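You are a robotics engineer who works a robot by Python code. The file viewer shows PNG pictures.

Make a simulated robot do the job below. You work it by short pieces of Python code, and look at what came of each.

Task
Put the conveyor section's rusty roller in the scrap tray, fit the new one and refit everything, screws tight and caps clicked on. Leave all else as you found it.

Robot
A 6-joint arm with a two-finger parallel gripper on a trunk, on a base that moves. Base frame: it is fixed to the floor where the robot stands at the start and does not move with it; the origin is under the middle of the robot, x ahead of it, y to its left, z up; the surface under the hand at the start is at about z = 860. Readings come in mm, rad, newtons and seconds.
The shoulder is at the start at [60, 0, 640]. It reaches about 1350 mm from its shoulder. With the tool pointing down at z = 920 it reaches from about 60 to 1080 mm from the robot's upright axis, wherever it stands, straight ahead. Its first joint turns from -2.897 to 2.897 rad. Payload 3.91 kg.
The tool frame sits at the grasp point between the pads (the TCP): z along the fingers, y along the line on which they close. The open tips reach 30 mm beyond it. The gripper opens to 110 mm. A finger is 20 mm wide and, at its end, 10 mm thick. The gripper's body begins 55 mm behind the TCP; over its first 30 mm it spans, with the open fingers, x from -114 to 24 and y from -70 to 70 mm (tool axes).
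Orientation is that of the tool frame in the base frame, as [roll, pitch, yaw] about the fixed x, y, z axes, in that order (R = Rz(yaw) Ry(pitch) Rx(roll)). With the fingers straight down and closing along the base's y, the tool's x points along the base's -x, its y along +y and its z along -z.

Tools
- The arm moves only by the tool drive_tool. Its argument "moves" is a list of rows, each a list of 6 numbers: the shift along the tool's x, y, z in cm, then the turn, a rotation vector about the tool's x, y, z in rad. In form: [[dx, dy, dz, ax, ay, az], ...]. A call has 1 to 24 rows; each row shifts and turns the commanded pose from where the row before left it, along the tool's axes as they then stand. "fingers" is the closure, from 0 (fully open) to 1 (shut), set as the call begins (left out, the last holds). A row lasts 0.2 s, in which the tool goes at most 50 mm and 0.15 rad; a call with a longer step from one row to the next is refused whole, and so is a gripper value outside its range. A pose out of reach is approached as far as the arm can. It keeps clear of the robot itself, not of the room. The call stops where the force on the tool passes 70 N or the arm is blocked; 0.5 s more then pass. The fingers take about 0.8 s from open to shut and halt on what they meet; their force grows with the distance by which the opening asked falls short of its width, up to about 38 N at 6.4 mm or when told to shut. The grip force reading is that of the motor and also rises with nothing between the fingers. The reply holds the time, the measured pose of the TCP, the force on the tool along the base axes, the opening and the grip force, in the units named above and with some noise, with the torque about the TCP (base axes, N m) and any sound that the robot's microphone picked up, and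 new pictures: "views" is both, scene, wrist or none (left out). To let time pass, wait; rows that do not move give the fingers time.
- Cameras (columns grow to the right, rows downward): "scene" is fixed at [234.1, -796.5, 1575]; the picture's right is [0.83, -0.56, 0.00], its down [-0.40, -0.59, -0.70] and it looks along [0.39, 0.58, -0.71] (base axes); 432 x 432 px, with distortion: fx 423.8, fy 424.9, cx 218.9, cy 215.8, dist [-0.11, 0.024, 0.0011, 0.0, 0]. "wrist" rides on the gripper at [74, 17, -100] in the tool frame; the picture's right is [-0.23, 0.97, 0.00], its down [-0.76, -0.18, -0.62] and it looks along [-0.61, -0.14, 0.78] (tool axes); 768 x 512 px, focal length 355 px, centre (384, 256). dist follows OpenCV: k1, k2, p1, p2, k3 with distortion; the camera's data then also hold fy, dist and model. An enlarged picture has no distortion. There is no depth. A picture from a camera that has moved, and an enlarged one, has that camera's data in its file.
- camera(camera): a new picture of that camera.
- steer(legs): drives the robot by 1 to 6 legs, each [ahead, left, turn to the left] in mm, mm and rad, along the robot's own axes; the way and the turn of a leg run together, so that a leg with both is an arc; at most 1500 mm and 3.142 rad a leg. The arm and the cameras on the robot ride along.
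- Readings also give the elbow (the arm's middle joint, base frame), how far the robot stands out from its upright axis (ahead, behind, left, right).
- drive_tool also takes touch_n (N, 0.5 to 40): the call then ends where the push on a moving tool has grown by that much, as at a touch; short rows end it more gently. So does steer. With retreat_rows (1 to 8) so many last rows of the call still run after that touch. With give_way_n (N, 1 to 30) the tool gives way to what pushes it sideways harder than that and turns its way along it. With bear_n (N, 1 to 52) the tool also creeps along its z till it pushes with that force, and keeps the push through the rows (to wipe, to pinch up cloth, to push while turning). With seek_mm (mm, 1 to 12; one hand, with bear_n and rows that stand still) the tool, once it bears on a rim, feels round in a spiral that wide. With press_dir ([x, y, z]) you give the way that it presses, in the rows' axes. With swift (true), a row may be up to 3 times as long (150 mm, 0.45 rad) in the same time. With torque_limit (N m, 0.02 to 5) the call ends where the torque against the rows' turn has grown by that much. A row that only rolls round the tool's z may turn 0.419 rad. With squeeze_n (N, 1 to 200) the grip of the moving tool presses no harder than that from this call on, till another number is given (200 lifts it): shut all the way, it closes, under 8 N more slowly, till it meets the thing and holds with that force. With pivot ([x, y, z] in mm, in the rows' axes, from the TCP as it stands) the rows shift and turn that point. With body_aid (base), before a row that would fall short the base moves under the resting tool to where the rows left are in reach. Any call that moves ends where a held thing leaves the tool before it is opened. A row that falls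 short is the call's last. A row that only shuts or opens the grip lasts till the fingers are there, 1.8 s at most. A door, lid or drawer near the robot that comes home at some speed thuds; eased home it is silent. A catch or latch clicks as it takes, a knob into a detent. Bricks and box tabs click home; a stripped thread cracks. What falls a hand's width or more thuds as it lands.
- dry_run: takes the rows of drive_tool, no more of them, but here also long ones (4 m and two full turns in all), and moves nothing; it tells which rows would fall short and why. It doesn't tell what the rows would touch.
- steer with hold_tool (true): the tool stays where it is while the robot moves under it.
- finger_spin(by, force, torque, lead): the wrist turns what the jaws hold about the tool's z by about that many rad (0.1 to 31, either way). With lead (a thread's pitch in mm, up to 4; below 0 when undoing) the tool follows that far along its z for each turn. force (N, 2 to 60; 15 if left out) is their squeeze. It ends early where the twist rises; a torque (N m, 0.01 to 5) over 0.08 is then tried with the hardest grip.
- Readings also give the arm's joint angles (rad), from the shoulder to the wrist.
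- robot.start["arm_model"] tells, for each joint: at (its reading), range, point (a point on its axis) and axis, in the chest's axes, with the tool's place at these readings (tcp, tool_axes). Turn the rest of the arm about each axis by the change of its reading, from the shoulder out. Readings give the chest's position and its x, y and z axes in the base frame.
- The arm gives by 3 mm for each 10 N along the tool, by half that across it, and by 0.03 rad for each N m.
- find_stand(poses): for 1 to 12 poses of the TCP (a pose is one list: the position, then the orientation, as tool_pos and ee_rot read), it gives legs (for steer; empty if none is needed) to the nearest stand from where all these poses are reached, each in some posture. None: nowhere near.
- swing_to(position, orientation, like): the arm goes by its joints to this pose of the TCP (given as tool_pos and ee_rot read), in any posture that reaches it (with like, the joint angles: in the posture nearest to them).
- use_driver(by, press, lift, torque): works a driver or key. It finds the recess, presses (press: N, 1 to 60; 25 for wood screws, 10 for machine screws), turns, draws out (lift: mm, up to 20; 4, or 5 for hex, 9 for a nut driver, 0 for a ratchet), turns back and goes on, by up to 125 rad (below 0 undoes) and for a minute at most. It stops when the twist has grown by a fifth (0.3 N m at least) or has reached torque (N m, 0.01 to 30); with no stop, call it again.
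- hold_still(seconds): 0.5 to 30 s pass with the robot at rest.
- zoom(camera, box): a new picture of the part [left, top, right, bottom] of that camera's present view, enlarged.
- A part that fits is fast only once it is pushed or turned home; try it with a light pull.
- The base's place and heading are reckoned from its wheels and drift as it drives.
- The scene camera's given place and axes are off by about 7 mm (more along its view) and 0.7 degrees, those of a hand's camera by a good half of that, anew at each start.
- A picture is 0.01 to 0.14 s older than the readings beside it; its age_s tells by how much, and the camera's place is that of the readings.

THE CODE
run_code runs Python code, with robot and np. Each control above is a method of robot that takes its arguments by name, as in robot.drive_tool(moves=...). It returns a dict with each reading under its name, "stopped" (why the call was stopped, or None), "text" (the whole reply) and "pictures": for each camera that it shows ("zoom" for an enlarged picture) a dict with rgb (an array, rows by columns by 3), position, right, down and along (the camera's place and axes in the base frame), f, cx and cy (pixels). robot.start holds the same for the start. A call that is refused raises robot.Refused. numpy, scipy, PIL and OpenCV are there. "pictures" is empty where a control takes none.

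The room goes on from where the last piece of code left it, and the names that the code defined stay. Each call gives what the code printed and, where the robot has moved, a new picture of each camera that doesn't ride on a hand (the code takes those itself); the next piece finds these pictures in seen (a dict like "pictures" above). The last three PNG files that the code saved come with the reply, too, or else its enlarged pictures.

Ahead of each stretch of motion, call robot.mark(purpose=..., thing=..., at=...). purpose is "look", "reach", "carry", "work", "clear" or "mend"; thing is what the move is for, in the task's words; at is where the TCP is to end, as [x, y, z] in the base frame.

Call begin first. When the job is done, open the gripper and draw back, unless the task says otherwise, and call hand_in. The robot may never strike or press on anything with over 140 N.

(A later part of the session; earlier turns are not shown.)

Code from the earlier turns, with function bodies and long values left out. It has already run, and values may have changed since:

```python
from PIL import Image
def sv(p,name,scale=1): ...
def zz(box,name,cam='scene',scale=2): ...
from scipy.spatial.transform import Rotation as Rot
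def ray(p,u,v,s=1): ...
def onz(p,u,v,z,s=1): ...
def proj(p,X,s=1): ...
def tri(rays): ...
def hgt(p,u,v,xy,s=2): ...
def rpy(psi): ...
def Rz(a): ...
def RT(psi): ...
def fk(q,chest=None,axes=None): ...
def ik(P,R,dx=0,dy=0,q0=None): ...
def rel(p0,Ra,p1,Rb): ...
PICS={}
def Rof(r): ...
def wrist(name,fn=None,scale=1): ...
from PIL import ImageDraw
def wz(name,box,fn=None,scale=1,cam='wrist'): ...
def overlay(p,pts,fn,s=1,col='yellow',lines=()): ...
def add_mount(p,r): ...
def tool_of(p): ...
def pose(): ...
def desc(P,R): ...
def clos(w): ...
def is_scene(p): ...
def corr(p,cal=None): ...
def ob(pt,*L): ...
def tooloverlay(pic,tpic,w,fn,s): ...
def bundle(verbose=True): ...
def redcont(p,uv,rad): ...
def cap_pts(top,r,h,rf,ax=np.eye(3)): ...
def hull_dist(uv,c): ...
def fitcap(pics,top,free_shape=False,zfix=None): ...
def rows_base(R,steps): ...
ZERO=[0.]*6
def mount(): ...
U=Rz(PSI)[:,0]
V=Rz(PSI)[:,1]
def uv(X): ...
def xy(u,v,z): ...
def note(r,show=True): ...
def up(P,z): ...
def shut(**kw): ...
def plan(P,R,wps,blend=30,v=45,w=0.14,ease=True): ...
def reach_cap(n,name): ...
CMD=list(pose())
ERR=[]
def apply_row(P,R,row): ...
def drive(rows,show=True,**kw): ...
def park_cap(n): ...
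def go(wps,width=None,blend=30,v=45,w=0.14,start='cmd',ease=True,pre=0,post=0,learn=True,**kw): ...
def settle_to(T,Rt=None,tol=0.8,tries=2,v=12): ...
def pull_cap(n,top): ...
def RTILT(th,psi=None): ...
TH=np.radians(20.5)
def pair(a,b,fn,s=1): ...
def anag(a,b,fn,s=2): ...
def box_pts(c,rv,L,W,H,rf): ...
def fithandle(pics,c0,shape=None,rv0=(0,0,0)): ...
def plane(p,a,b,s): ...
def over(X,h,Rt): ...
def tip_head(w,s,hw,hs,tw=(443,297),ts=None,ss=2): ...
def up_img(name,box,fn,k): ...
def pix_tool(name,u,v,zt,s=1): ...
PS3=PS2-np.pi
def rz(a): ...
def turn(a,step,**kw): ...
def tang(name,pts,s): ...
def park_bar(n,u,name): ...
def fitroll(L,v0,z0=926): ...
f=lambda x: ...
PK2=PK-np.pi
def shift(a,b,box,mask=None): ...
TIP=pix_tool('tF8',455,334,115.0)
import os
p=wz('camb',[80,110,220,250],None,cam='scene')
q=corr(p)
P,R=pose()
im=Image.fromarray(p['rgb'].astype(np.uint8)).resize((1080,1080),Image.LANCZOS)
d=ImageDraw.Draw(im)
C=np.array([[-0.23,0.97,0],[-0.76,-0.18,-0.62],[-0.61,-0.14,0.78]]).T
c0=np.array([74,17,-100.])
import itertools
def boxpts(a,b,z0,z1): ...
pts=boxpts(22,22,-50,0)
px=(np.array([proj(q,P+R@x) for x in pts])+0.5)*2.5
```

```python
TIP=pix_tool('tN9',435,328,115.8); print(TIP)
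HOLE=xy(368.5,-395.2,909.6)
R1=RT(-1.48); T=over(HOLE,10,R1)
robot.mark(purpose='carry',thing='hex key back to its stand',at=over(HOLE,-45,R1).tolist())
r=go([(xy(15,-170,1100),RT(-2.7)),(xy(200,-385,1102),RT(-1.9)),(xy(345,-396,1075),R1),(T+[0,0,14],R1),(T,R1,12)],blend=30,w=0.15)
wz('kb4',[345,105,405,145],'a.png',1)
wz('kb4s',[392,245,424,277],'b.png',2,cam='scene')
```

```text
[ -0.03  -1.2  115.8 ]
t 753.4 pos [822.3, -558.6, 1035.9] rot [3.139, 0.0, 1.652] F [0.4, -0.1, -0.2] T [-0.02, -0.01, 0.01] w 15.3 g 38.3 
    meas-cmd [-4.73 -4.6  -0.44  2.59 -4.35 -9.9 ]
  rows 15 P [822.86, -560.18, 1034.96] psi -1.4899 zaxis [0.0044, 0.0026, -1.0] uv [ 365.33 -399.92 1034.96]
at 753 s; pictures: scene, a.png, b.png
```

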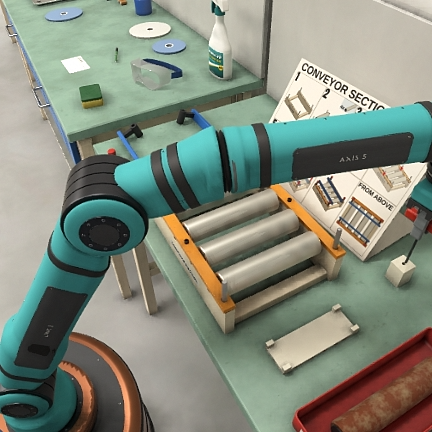

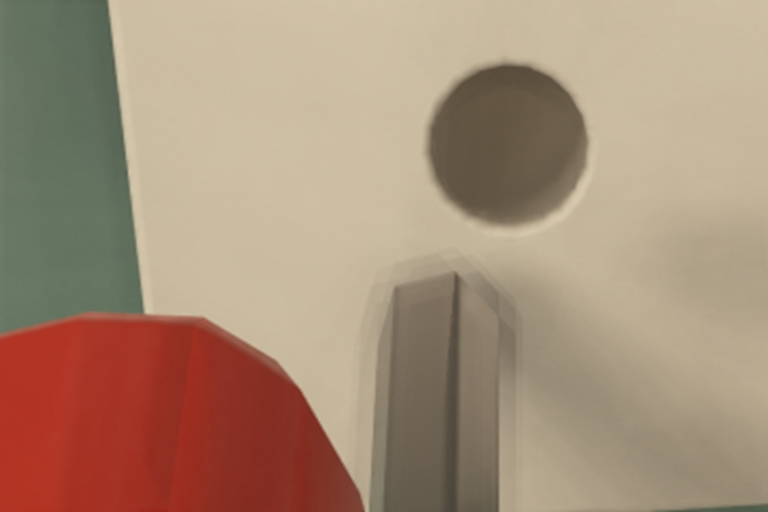

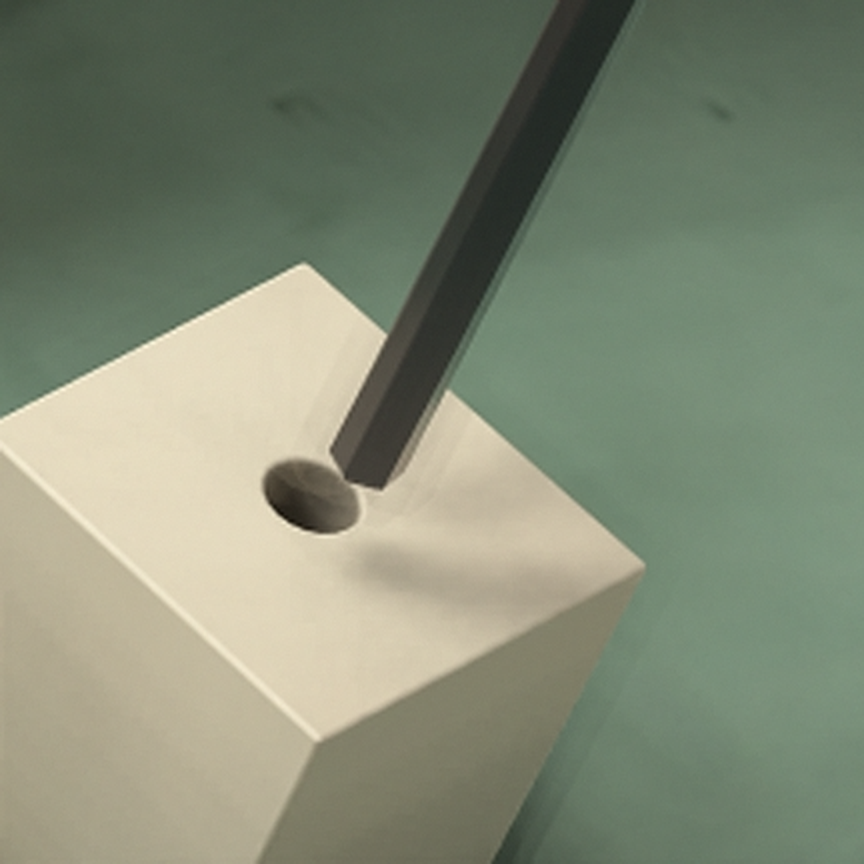

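```python
H,Tp=tip_head('kb4','kb4s',(508,146),(312,497),tw=(435,328),ts=(366.5,461))
d=H-Tp; print(d)
P0,R0_=pose(); goal=P0+R0_@TIP+d
CMD[0]=CMD[0]+np.r_[0.45*ERR[-1][:2],0]
r=drive(rows_base(CMD[1],[[d[0]*0.45,d[1]*0.45,-2],[d[0]*0.4,d[1]*0.4,-2]]))
P,R=pose(); print('left',goal-(P+R@TIP))
wz('kb5',[345,105,405,145],'a.png',1)
wz('kb5s',[392,245,424,277],'b.png',2,cam='scene')
```

```text
head [ 368.38 -394.87  909.94] [0.14 0.14] tip [ 364.83 -399.19  921.38] [0.17 0.17] tip in tool [  0.55  -0.89 113.58] head-tip (uv) [  3.55   4.33 -11.44]
[  3.87   4.04 -11.44]
t 754.2 pos [826.9, -556.7, 1030.8] rot [3.139, 0.002, 1.652] F [-0.1, 0.2, -0.6] T [0.02, -0.04, 0.02] w 15.3 g 38.6 
    meas-cmd [ 0.29 -0.19 -0.96  2.04 -2.99 -7.27]
left [-0.55 -0.1  -6.77]
at 754 s; pictures: scene, a.png, b.png
```

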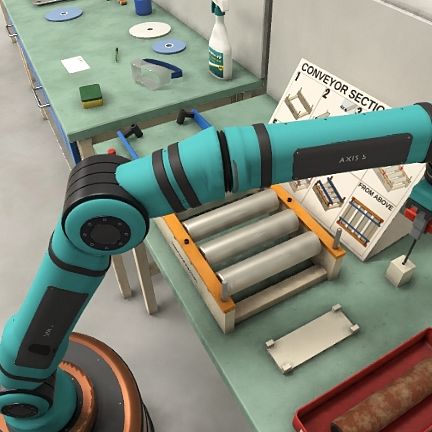

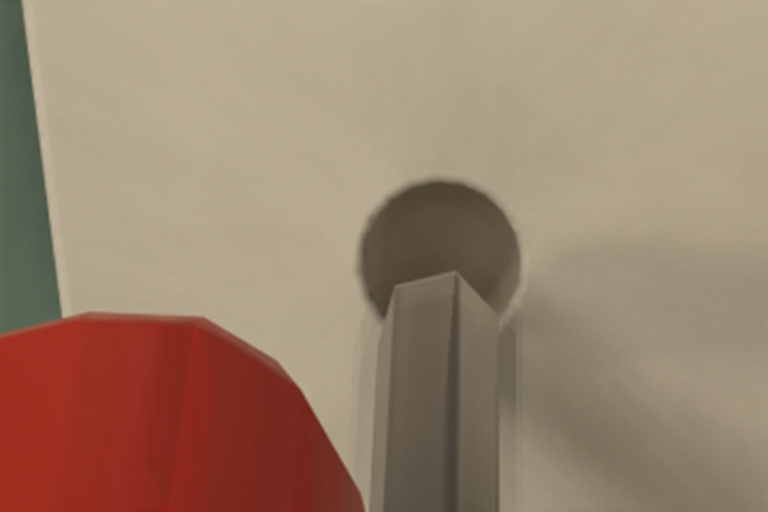

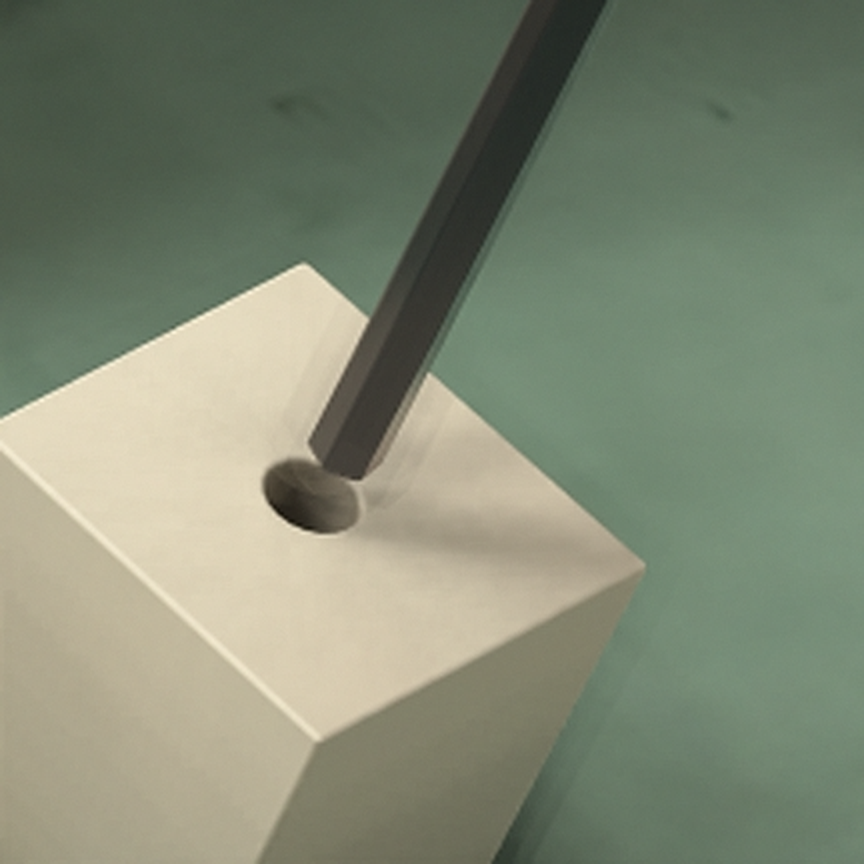

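```python
H,Tp=tip_head('kb5','kb5s',(441,260),(312,497),tw=(435,328),ts=(345.5,452))
d=H-Tp; print(d)
P,R=pose(); dz=P[2]-976.0
r=drive(rows_base(CMD[1],[[d[0]*0.8,d[1]*0.8,-3],[0,0,-3],[0,0,-3],[0,0,-3]]+[[0,0,-(dz-12)/4]]*4),touch_n=2.5)
P,R=pose(); print(desc(P,R),uv(P))
wz('kb6s',[372,200,432,290],'b.png',1,cam='scene')
wz('kb6',[345,105,405,145],'a.png',1)
```

```text
head [ 369.16 -394.34  908.91] [0.28 0.28] tip [ 368.97 -395.21  915.67] [0.32 0.32] tip in tool [  0.07  -0.93 114.61] head-tip (uv) [ 0.19  0.86 -6.76]
[ 0.26  0.85 -6.76]
t 757.5 pos [826.5, -556.8, 975.2] rot [3.14, -0.006, 1.654] F [0.2, 1.8, 0.2] T [0.09, 0.03, -0.01] w 15.3 g 37.8 STOP
   > stopped in row 8: the force on the tool changed by as much as was asked; the commanded pose now lies on the row's line, as far along as the tool got
    meas-cmd [-0.46 -1.36  0.    5.17 -2.23 -6.84]
P [826.84, -556.51, 976.16] psi -1.4880 zaxis [0.0028, 0.0055, -1.0] [ 369.01 -395.96  976.16]
at 758 s; pictures: scene, b.png, a.png
```

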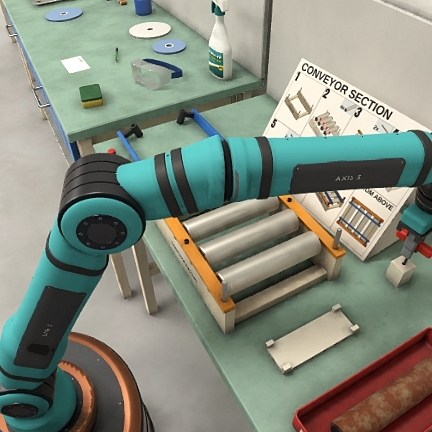

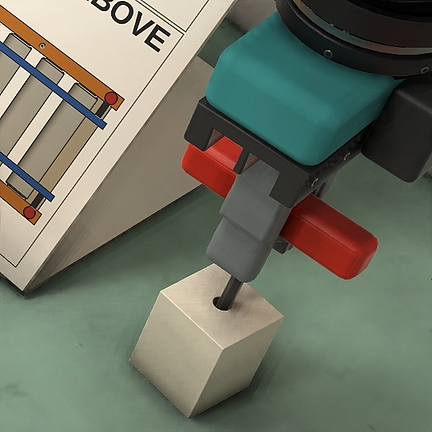

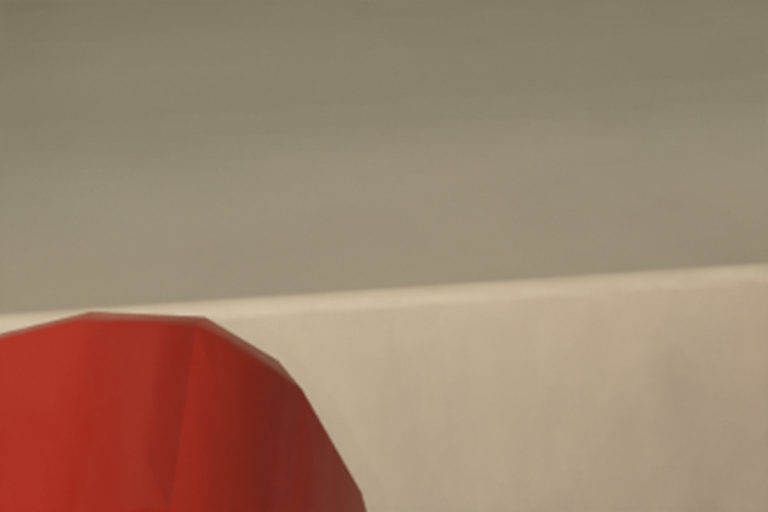

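```python
P,R=pose()
robot.mark(purpose='clear',thing='hex key',at=(P+[0,0,62]).tolist())
r=drive([ZERO]*1,fingers=clos(28))
def zbox(p):
    k=p['f']/(423.8 if is_scene(p) else 355); c=(218.9,215.8) if is_scene(p) else (384,256)
    h,w=p['rgb'].shape[:2]
    l=c[0]-p['cx']/k; t=c[1]-p['cy']/k
    return np.round([l,t,l+w/k,t+h/k],1)
for k in ['relRN0','relRN0w','relRN1','relRN1w','relRF0','relRF1','relRNf','relRFf','ZA','hRNsA']:
    print(k,is_scene(PICS[k]),zbox(PICS[k]), '' if is_scene(PICS[k]) else (desc(*tool_of(PICS[k])),uv(tool_of(PICS[k])[0])))
pair('relRN0w','relRN1w','a.png',1)
pair('relRN0','relRN1','b.png',1.5)
pair('relRNf','relRFf','c.png',1)
```

```text
t 758.4 pos [826.0, -557.2, 974.8] rot [3.14, -0.006, 1.654] F [-0.1, 0.3, 0.0] T [0.0, -0.01, -0.01] w 28.0 g 0.0 
   > mean force: [0.33, 0.46, -0.3]
    meas-cmd [-0.92 -1.78 -0.36  5.99 -1.65 -6.81]
relRN0 True [164.2  88.8 237.4 162. ] 
relRN0w False [260.1   0.2 499.9 160.1] ('P [789.45, 55.25, 898.92] psi 1.4953 zaxis [-0.3496, 0.0295, -0.9364]', array([284.07, 211.02, 898.92]))
relRN1 True [164.2  88.8 237.4 162. ] 
relRN1w False [260.1   0.2 499.9 160.1] ('P [788.79, 55.93, 897.21] psi 1.4964 zaxis [-0.3532, 0.0271, -0.9352]', array([283.36, 211.65, 897.21]))
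relRF0 True [113.8 129.  187.  202.2] 
relRF1 True [113.8 129.  187.  202.2] 
relRNf False [  0.3   0.2 767.7 511.8] ('P [788.26, 54.64, 899.4] psi 1.4966 zaxis [-0.3496, 0.03, -0.9364]', array([282.93, 210.32, 899.4 ]))
relRFf False [  0.3   0.2 767.7 511.8] ('P [533.1, 74.18, 898.07] psi 1.4928 zaxis [0.3506, -0.0244, -0.9362]', array([ 27.03, 209.92, 898.07]))
ZA True [194.8 254.9 267.4 327.6] 
hRNsA True [189.9 234.9 262.2 307.3]
at 759 s; pictures: scene, a.png, b.png, c.png
```

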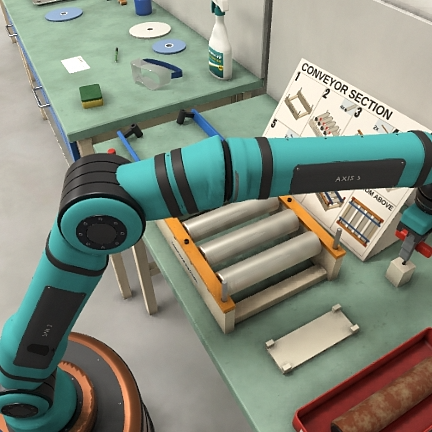

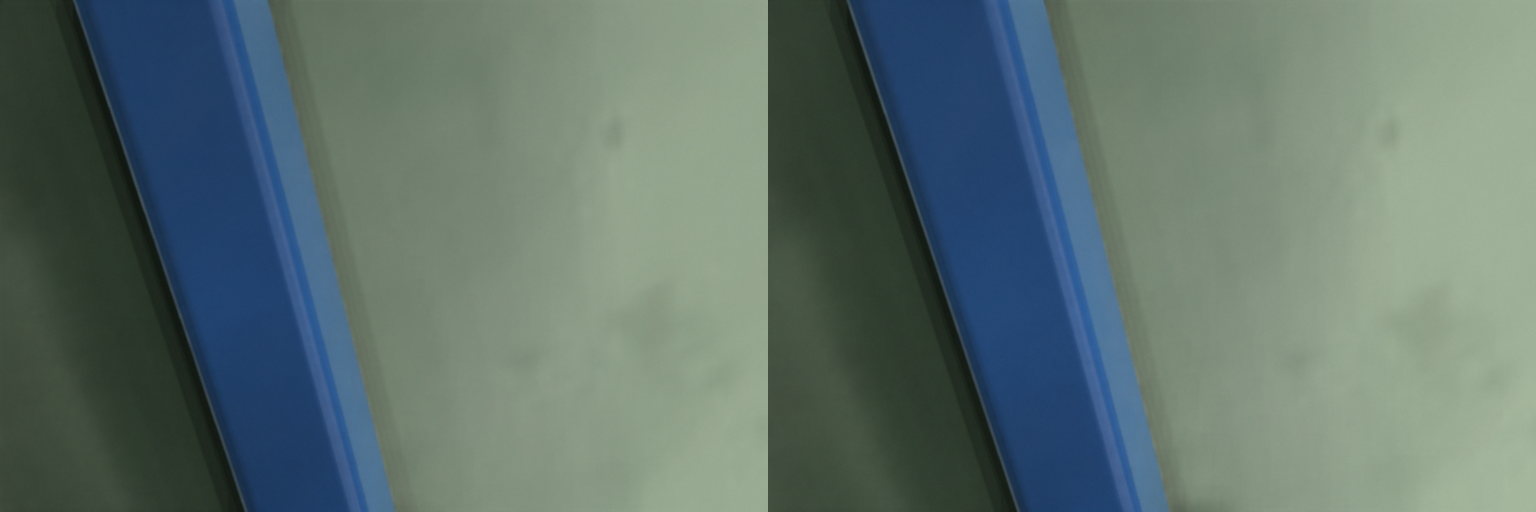

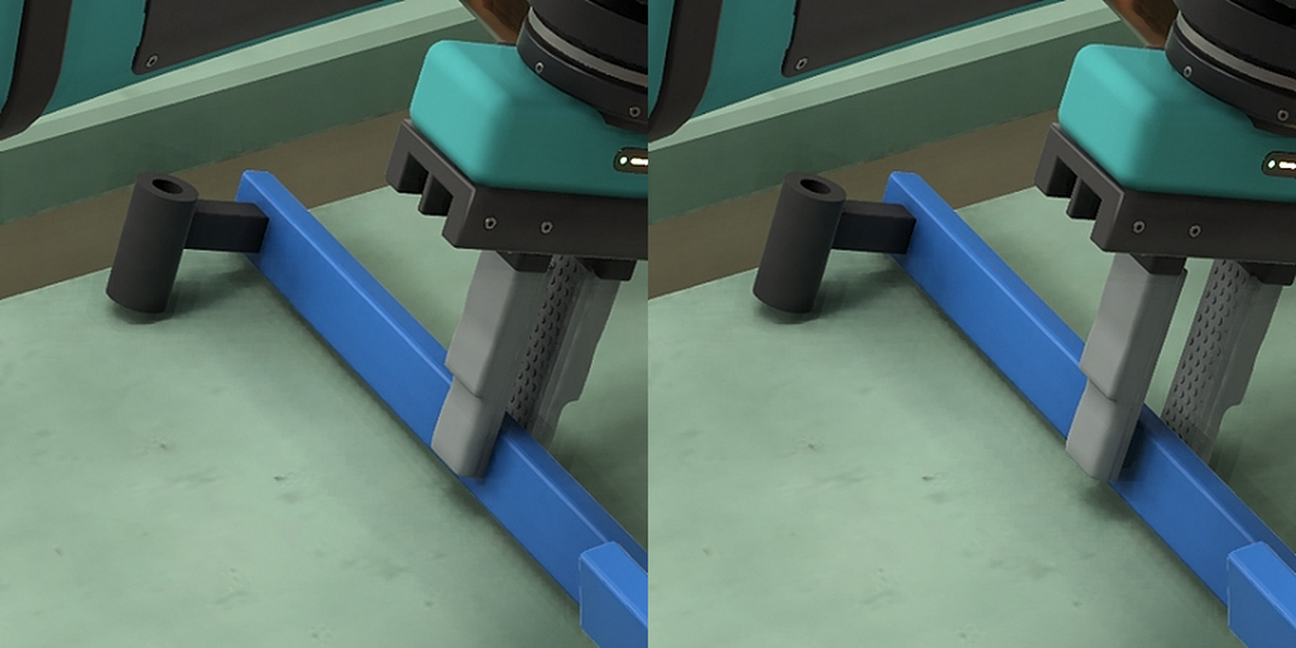

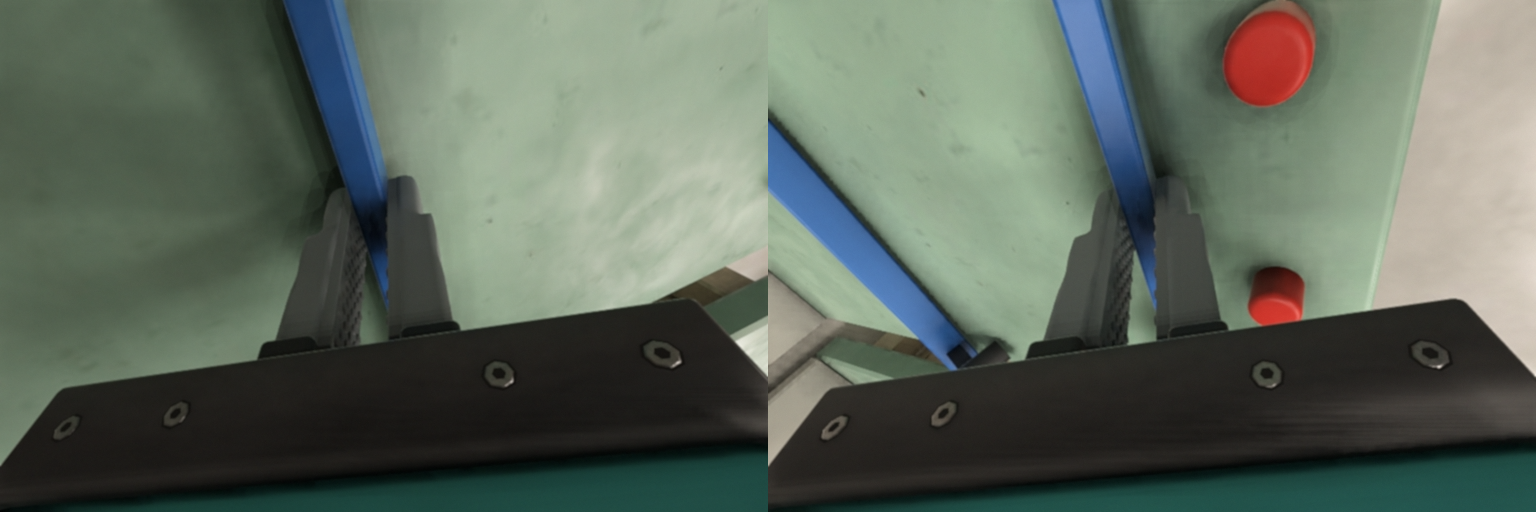

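```python
PRN,RRN=tool_of(PICS['relRN0w']); Rt=RTILT(TH,1.494); print(desc(PRN,RRN),desc(PRN,Rt))
CMD[0],CMD[1]=pose()
pre=PRN-38*Rt[:,2]
robot.mark(purpose='reach',thing='near guide rail',at=PRN.tolist())
P,R=pose()
r=go([(P+[0,0,30],RT(-1.488),25),(P+[0,0,68],RT(-1.488)),(xy(270,-385,1072),RT(-1.25)),(xy(205,-230,1078),RT(-0.5)),(xy(215,20,1075),RT(0.85)),(xy(290,190,1020),RTILT(TH*0.6,1.42)),(PRN-65*Rt[:,2],Rt),(pre,Rt,15)],width=26,blend=30,w=0.15)
wrist('aRNf','a.png',1)
wz('aRNs',[165,89,237,161],None,cam='scene'); anag('relRN1','aRNs','b.png',2)
wz('keyEnd',[372,200,432,290],'c.png',1,cam='scene')
```

```text
P [789.45, 55.25, 898.92] psi 1.4953 zaxis [-0.3496, 0.0295, -0.9364] P [789.45, 55.25, 898.92] psi 1.4939 zaxis [-0.3491, 0.0273, -0.9367]
    meas-cmd [ 3.3  -0.85 -6.23 -8.29  0.77 -2.76]
t 766.1 pos [805.1, 54.4, 930.9] rot [2.783, -0.005, -1.649] F [0.5, 0.1, -0.2] T [0.02, 0.0, 0.01] w 26.1 g 0.1 
    meas-cmd [ 2.18  0.51 -2.3  -6.21  5.79 -3.67]
  rows 29 P [804.9, 54.72, 932.21] psi 1.4903 zaxis [-0.3545, 0.0228, -0.9348] uv [299.51 211.7  932.21]
at 766 s; pictures: scene, a.png, b.png, c.png
```

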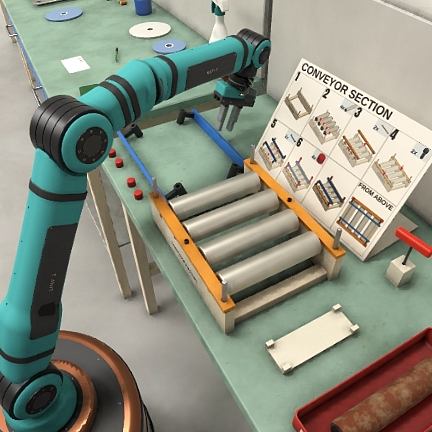

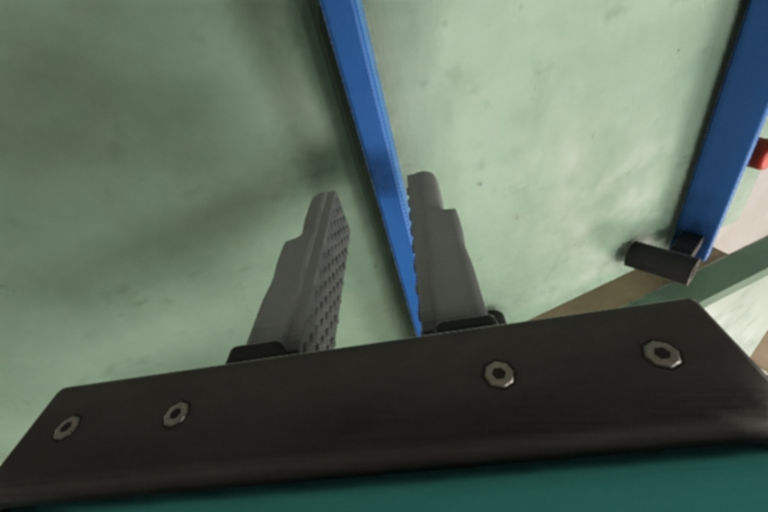

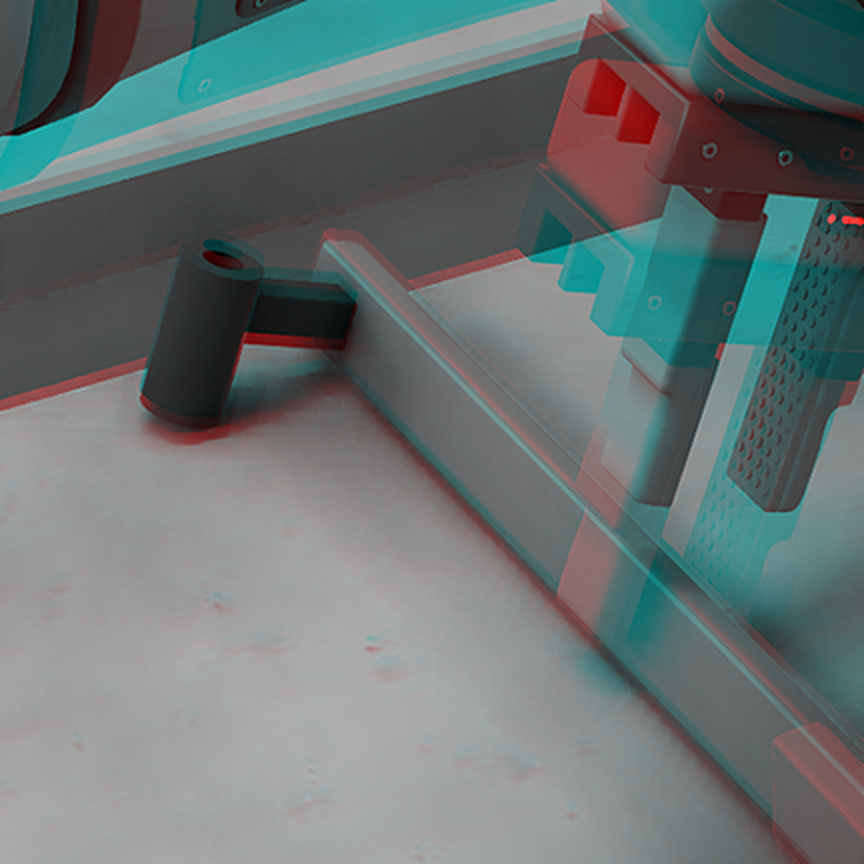

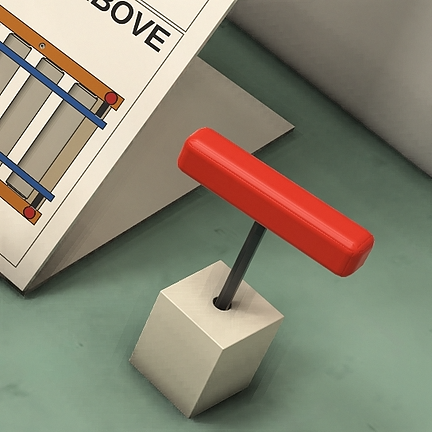

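```python
wz('aRNs',[165,90,237,162],None,cam='scene'); anag('relRN1','aRNs','b.png',1.5)
Tg=PRN-0.5*Rt[:,2]
r=go([(Tg,Rt)],v=12,learn=False,touch_n=6,ease=False)
P,R=pose(); print('err tool',R.T@(PRN-P),'rot',Rot.from_matrix(R.T@RRN).as_rotvec()*1000)
wz('bRNw',[260,0,500,160],None); anag('relRN1w','bRNw','a.png',1)
```

```text
t 768.1 pos [791.2, 53.0, 897.6] rot [2.783, -0.005, -1.649] F [-0.1, 0.8, -0.2] T [0.01, -0.02, 0.02] w 26.1 g 0.1 
    meas-cmd [ 1.13 -0.65 -2.08 -4.35  2.27 -2.41]
  rows 4 P [790.75, 54.58, 897.3] psi 1.4915 zaxis [-0.3512, 0.0241, -0.936] uv [285.42 210.46 897.3 ]
err tool [-0.55  1.83 -1.04] rot [ 1.25 -5.5  -6.07]
at 768 s; pictures: scene, b.png, a.png
```

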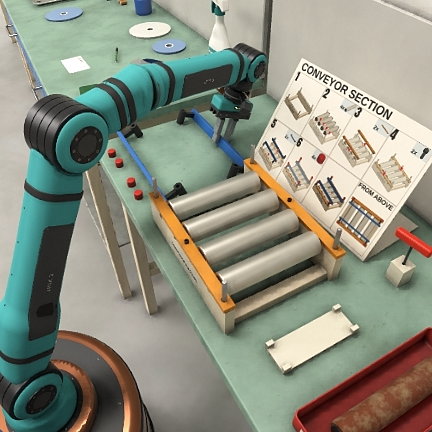

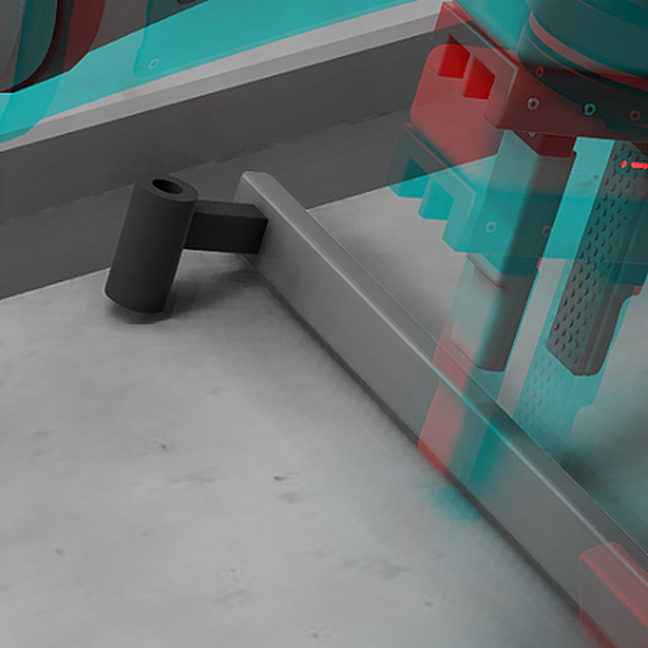

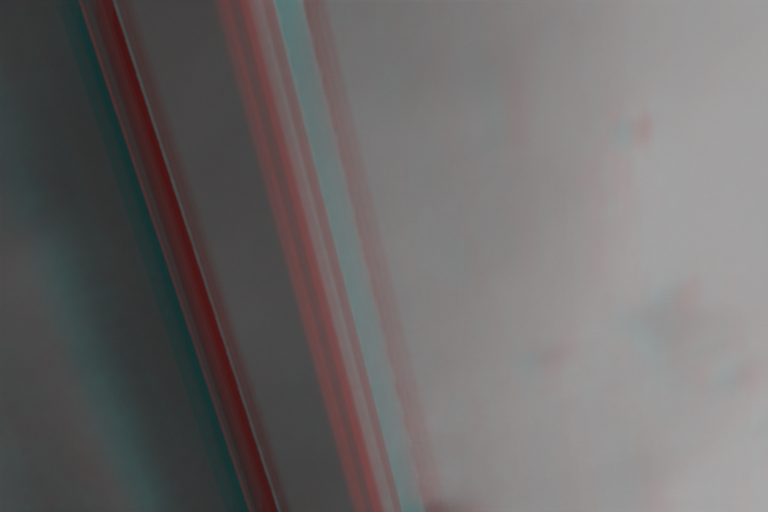

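```python
e=R.T@(PRN-P); rv=Rot.from_matrix(R.T@RRN).as_rotvec()
r=drive([list(map(float,np.r_[e*0.075,rv*0.5]))]+[ZERO]*3,fingers=1.0)
P,R=pose(); print(desc(P,R),uv(P)); print('err tool',R.T@(PRN-P),'rot',Rot.from_matrix(R.T@RRN).as_rotvec()*1000)
wz('cRNw',[260,0,500,160],None); anag('relRN0w','cRNw','a.png',1)
wz('cRNs',[165,90,237,162],None,cam='scene'); anag('relRN0','cRNs','b.png',2)
```

```text
t 768.9 pos [790.5, 55.0, 898.1] rot [2.785, -0.003, -1.65] F [-1.4, -0.4, 0.2] T [-0.09, -0.03, 0.01] w 11.3 g 38.3 
   > mean force: [0.15, 0.1, 0.14]
    meas-cmd [ 1.84 -0.97 -3.43 -8.14  1.24 -3.49]
P [790.49, 54.75, 897.16] psi 1.4923 zaxis [-0.3494, 0.0236, -0.9367] [285.14 210.61 897.16]
err tool [-0.4   1.62 -1.27] rot [-0.69 -5.84 -5.35]
at 769 s; pictures: scene, a.png, b.png
```

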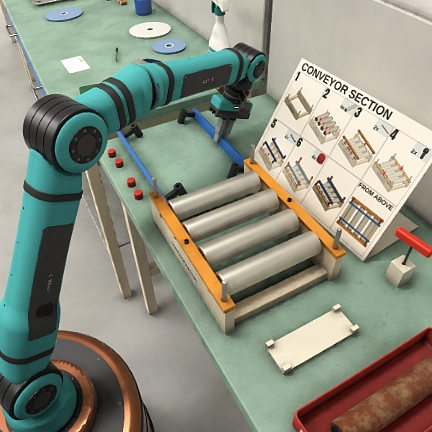

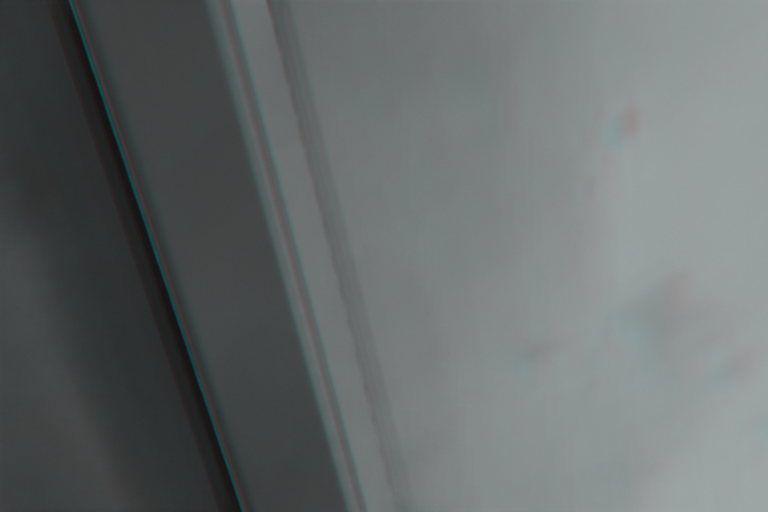

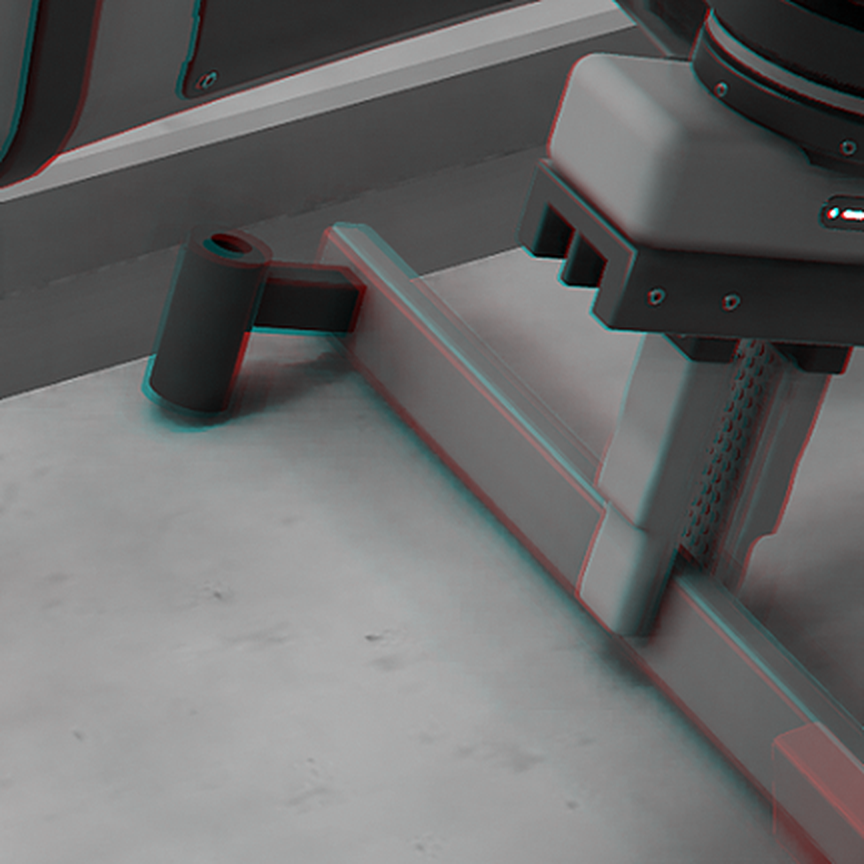

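```python
PH,RH=tool_of(PICS['hRN']); print(desc(PH,RH),uv(PH)); PG,RG=tool_of(PICS['gRN']); print(desc(PG,RG),uv(PG))
R1=RT(1.493); T=xy(46.4,-153.9,1057.0)
robot.mark(purpose='carry',thing='near guide rail onto its pins',at=xy(46.5,-153.6,995.5).tolist())
P,R=pose()
r=go([(CMD[0]+[0,0,30],None,20),(xy(272,208,1010),RTILT(TH*0.5,1.493)),(xy(245,170,1086),R1),(xy(55,-140,1086),R1),(T+[0,0,12],R1,20),(T,R1,8)],blend=25,v=42)
wz('jRNsA',[190,235,262,307],None,cam='scene'); wz('jRNsC',[125,135,197,207],None,cam='scene')
anag('hRNsA','jRNsA','a.png',2); anag('hRNsC','jRNsC','b.png',2)
wz('jRN',[300,100,540,260],None); wrist('jRNf'); anag('hRNf','jRNf','c.png',1.5)
```

```text
P [523.98, -290.1, 1056.87] psi 1.4916 zaxis [-0.0, 0.0038, -1.0] [  46.32 -153.96 1056.87]
P [524.26, -289.62, 996.54] psi 1.4921 zaxis [-0.0038, 0.0044, -1.0] [  46.56 -153.46  996.54]
t 773.9 pos [524.3, -289.1, 1056.9] rot [3.14, -0.005, -1.651] F [-0.3, 0.1, -1.3] T [-0.01, -0.03, 0.01] w 11.3 g 38.2 
    meas-cmd [ 1.84  0.67 -1.7  -4.58  3.02 -3.17]
  rows 19 P [525.91, -289.37, 1055.3] psi 1.4898 zaxis [-0.003, -0.0046, -1.0] uv [  48.19 -153.09 1055.3 ]
at 774 s; pictures: scene, a.png, b.png, c.png
```

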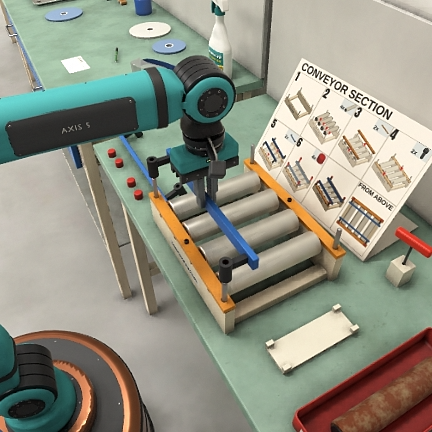

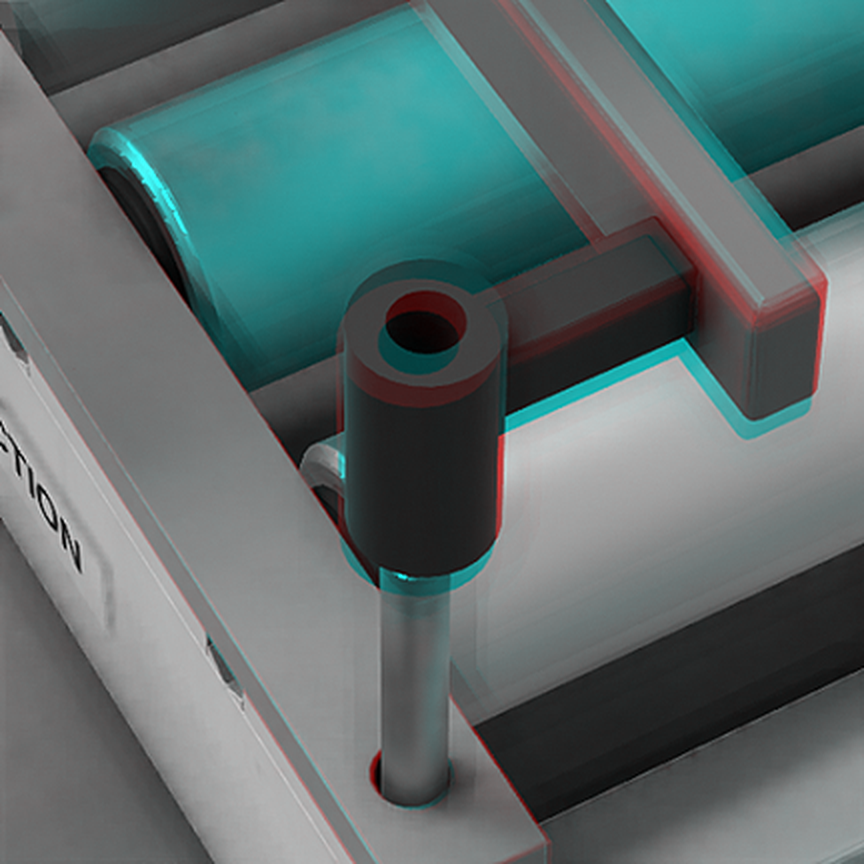

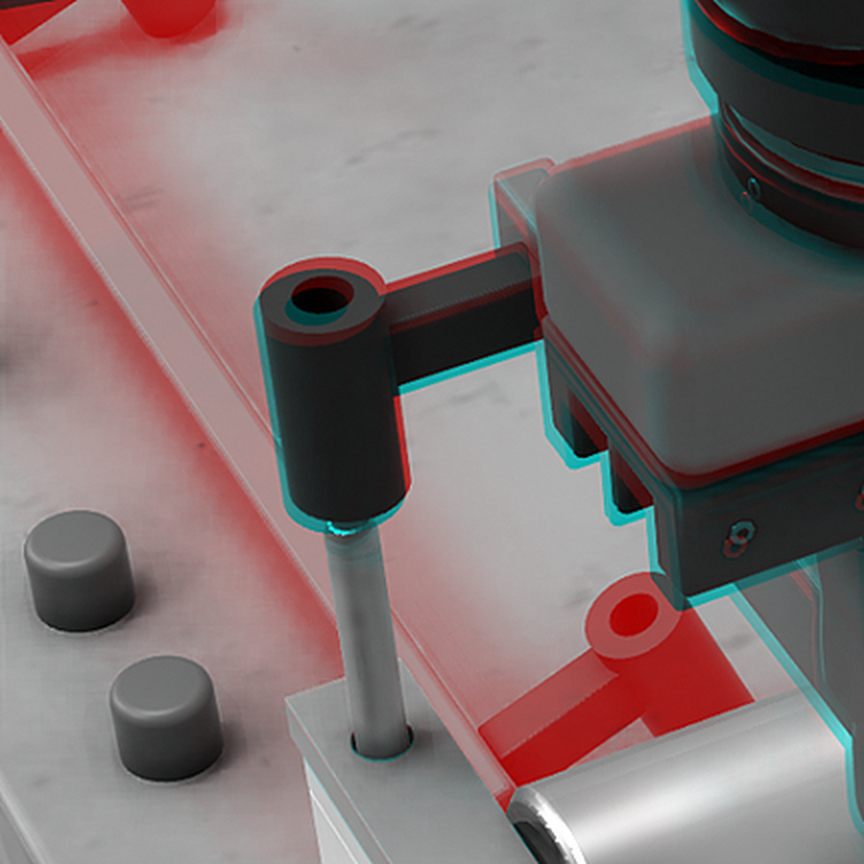

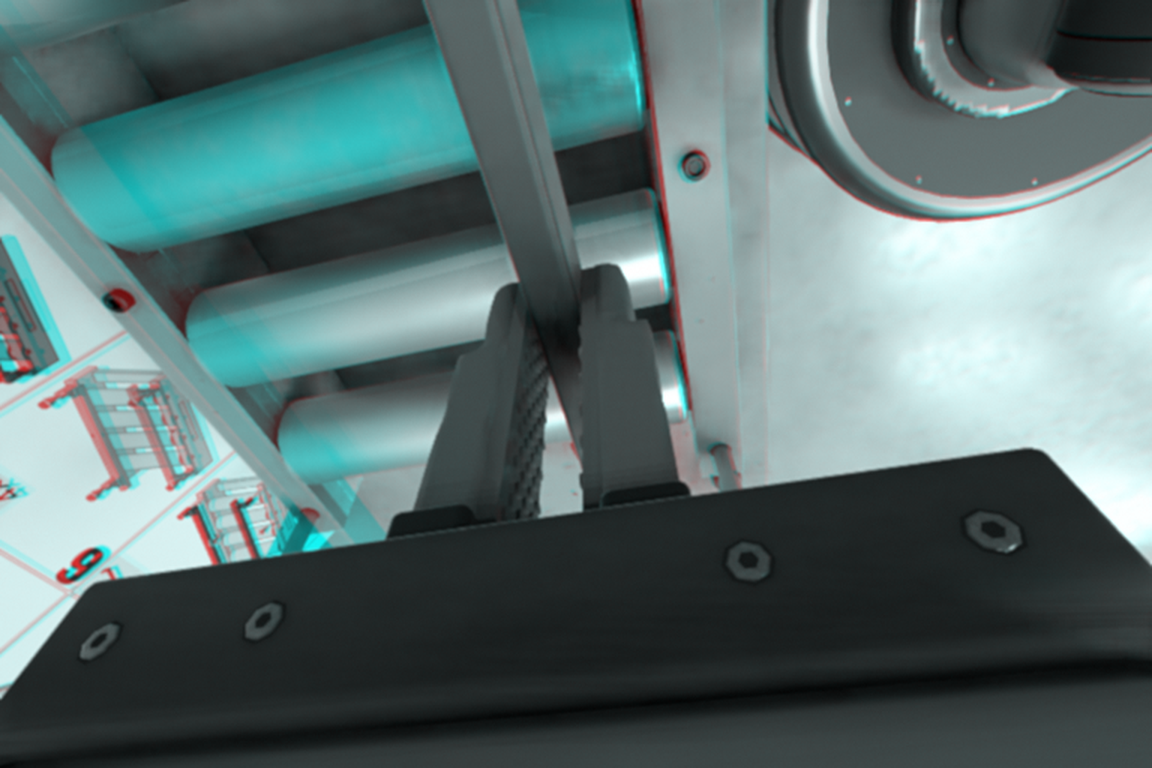

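```python
from scipy.ndimage import gaussian_filter, map_coordinates
def azim(q,X): 
    d=np.asarray(X)-q['position']; return np.arctan2(d[1],d[0])
def cyl_off(name,X,rad,z0,z1,search=3.0,dbg=None):
    """sideways offset (mm, + = to picture right) of a vertical cylinder's two silhouette edges from the axis X"""
    q=corr(PICS[name]); im=gaussian_filter(q['rgb'].astype(float),(0.7,0.7,0))
    h=np.array(X,float)-q['position']; h[2]=0; h/=np.linalg.norm(h); rt=np.array([h[1],-h[0],0])
    out=[]
    for sg in(-1,1):
        ss=np.arange(-search,search,0.05); prof=np.zeros(len(ss))
        for z in np.linspace(z0,z1,25):
            pts=np.array([[X[0],X[1],z]])+np.outer(sg*rad+ss,rt); px=np.array(proj(q,pts))
            v=np.stack([map_coordinates(im[...,c],[px[:,1],px[:,0]],order=1) for c in range(3)],1)
            g=np.linalg.norm(np.gradient(v,axis=0),axis=1); prof+=g/(g.max()+1e-6)*min(1,g.max()/1.0)
        prof=gaussian_filter(prof,2); out.append(sg*rad+ss[np.argmax(prof)])
    return np.mean(out),out[1]-out[0],rt
PINS={'A':xy(-0.3,-308.8,997),'B':xy(249.6,-309.6,997),'C':xy(0,0.3,997),'D':xy(250,0,997)}
def sleeve_off(name,k,zb):
    a,wa,rt=cyl_off(name,PINS[k],5,955,982,2.5); b,wb,_=cyl_off(name,PINS[k],11,zb+3,zb+30,4.0); b2,wb2,_=cyl_off(name,PINS[k],11,zb+2,zb+12,4.0)
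    print(name,k,'pin %.2f (w %.1f) sleeve %.2f (w %.1f) low %.2f (w %.1f) -> off %.2f'%(a,wa,b,wb,b2,wb2,b-a),'dir uv',np.round([rt@U,rt@V],2)); return b-a,rt
for n,k in [('hRNsA','A'),('jRNsA','A'),('hRNsC','C'),('jRNsC','C')]: sleeve_off(n,k,1004)
pair('jRNsA','jRNsC','a.png',1.7)
anag('hRN','jRN','b.png',1.5)
```

```text
hRNsA A pin -0.80 (w 9.9) sleeve -0.58 (w 22.1) low -0.55 (w 22.0) -> off 0.22 dir uv [ 0.87 -0.5 ]
jRNsA A pin -0.78 (w 9.9) sleeve 0.37 (w 21.9) low 0.27 (w 22.0) -> off 1.15 dir uv [ 0.87 -0.5 ]
hRNsC C pin -0.60 (w 9.8) sleeve -0.83 (w 21.7) low -0.75 (w 21.8) -> off -0.23 dir uv [ 0.95 -0.3 ]
jRNsC C pin -0.70 (w 10.0) sleeve 0.47 (w 21.6) low 0.47 (w 21.6) -> off 1.17 dir uv [ 0.95 -0.3 ]
at 774 s; pictures: a.png, b.png
```

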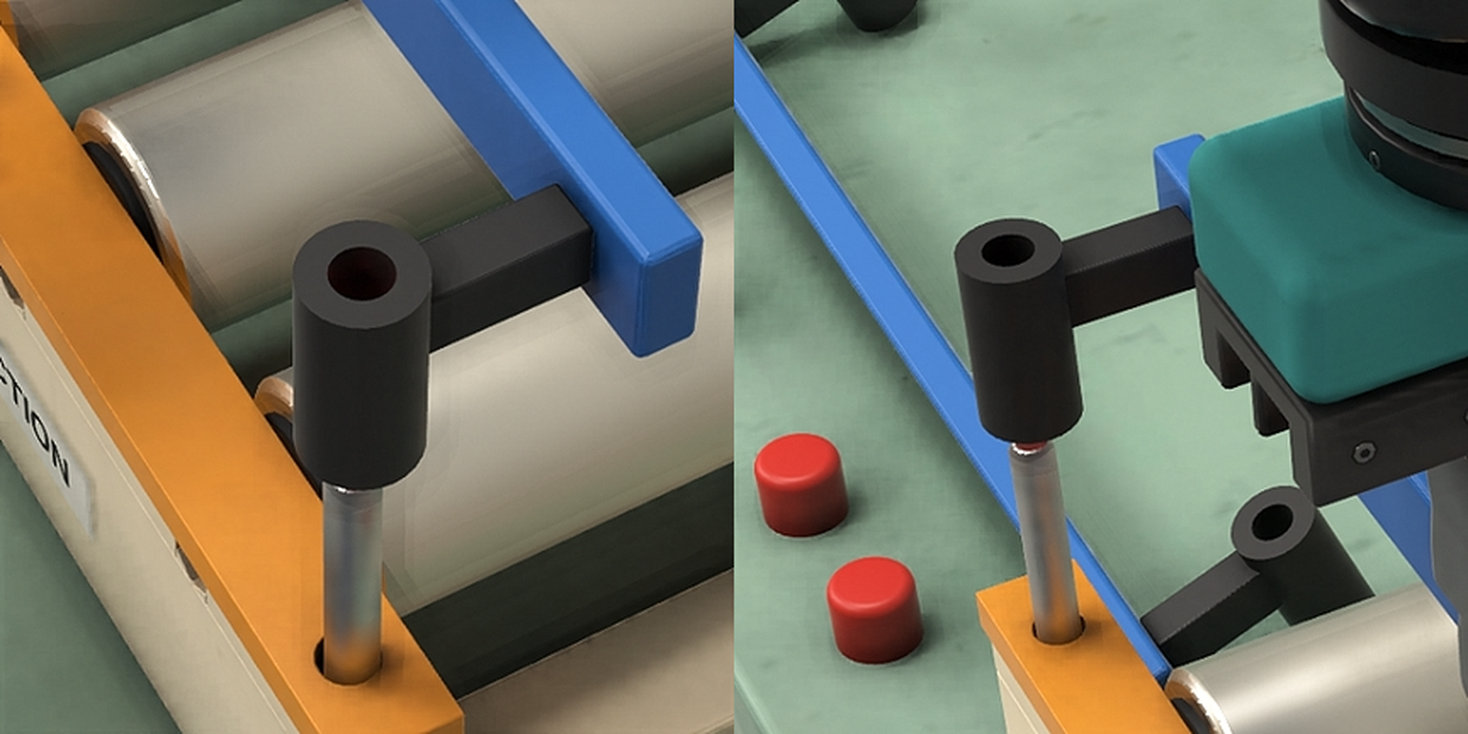

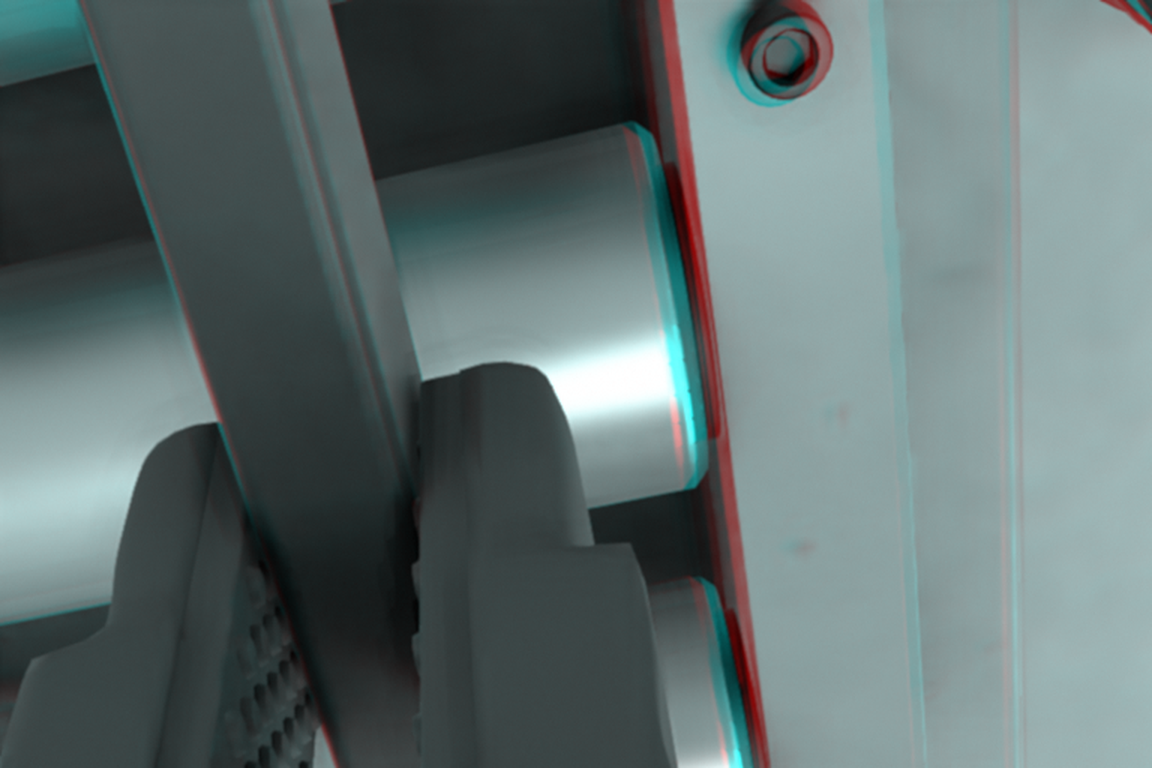

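```python
c=-1.3*U-0.3*V
r=drive(rows_base(CMD[1],[c+[0,0,-2]]+[[0,0,-2.5]]*2+[[0,0,-2]]*5),touch_n=5)
P,R=pose(); print(desc(P,R),uv(P))
wz('kRNsA',[190,235,262,307],None,cam='scene'); wz('kRNsC',[125,135,197,207],None,cam='scene')
zb=P[2]-52
for n,k in [('kRNsA','A'),('kRNsC','C')]: sleeve_off(n,k,zb)
pair('kRNsA','kRNsC','a.png',1.7)
```

```text
t 775.6 pos [523.2, -288.0, 1049.8] rot [3.14, -0.001, -1.652] F [-0.7, 0.7, 1.0] T [0.56, 0.08, -0.03] w 11.3 g 37.7 STOP
   > stopped in row 6: the force on the tool changed by as much as was asked; the commanded pose now lies on the row's line, as far along as the tool got
    meas-cmd [-0.11  2.31  0.   -4.13  2.54 -3.62]
P [523.28, -287.7, 1050.2] psi 1.4890 zaxis [-0.0029, -0.0047, -1.0] [  45.43 -151.62 1050.2 ]
kRNsA A pin -0.80 (w 9.9) sleeve -1.33 (w 21.8) low -1.38 (w 21.8) -> off -0.53 dir uv [ 0.87 -0.5 ]
kRNsC C pin -0.70 (w 10.0) sleeve -0.98 (w 21.6) low -0.98 (w 21.7) -> off -0.28 dir uv [ 0.95 -0.3 ]
at 776 s; pictures: scene, a.png
```

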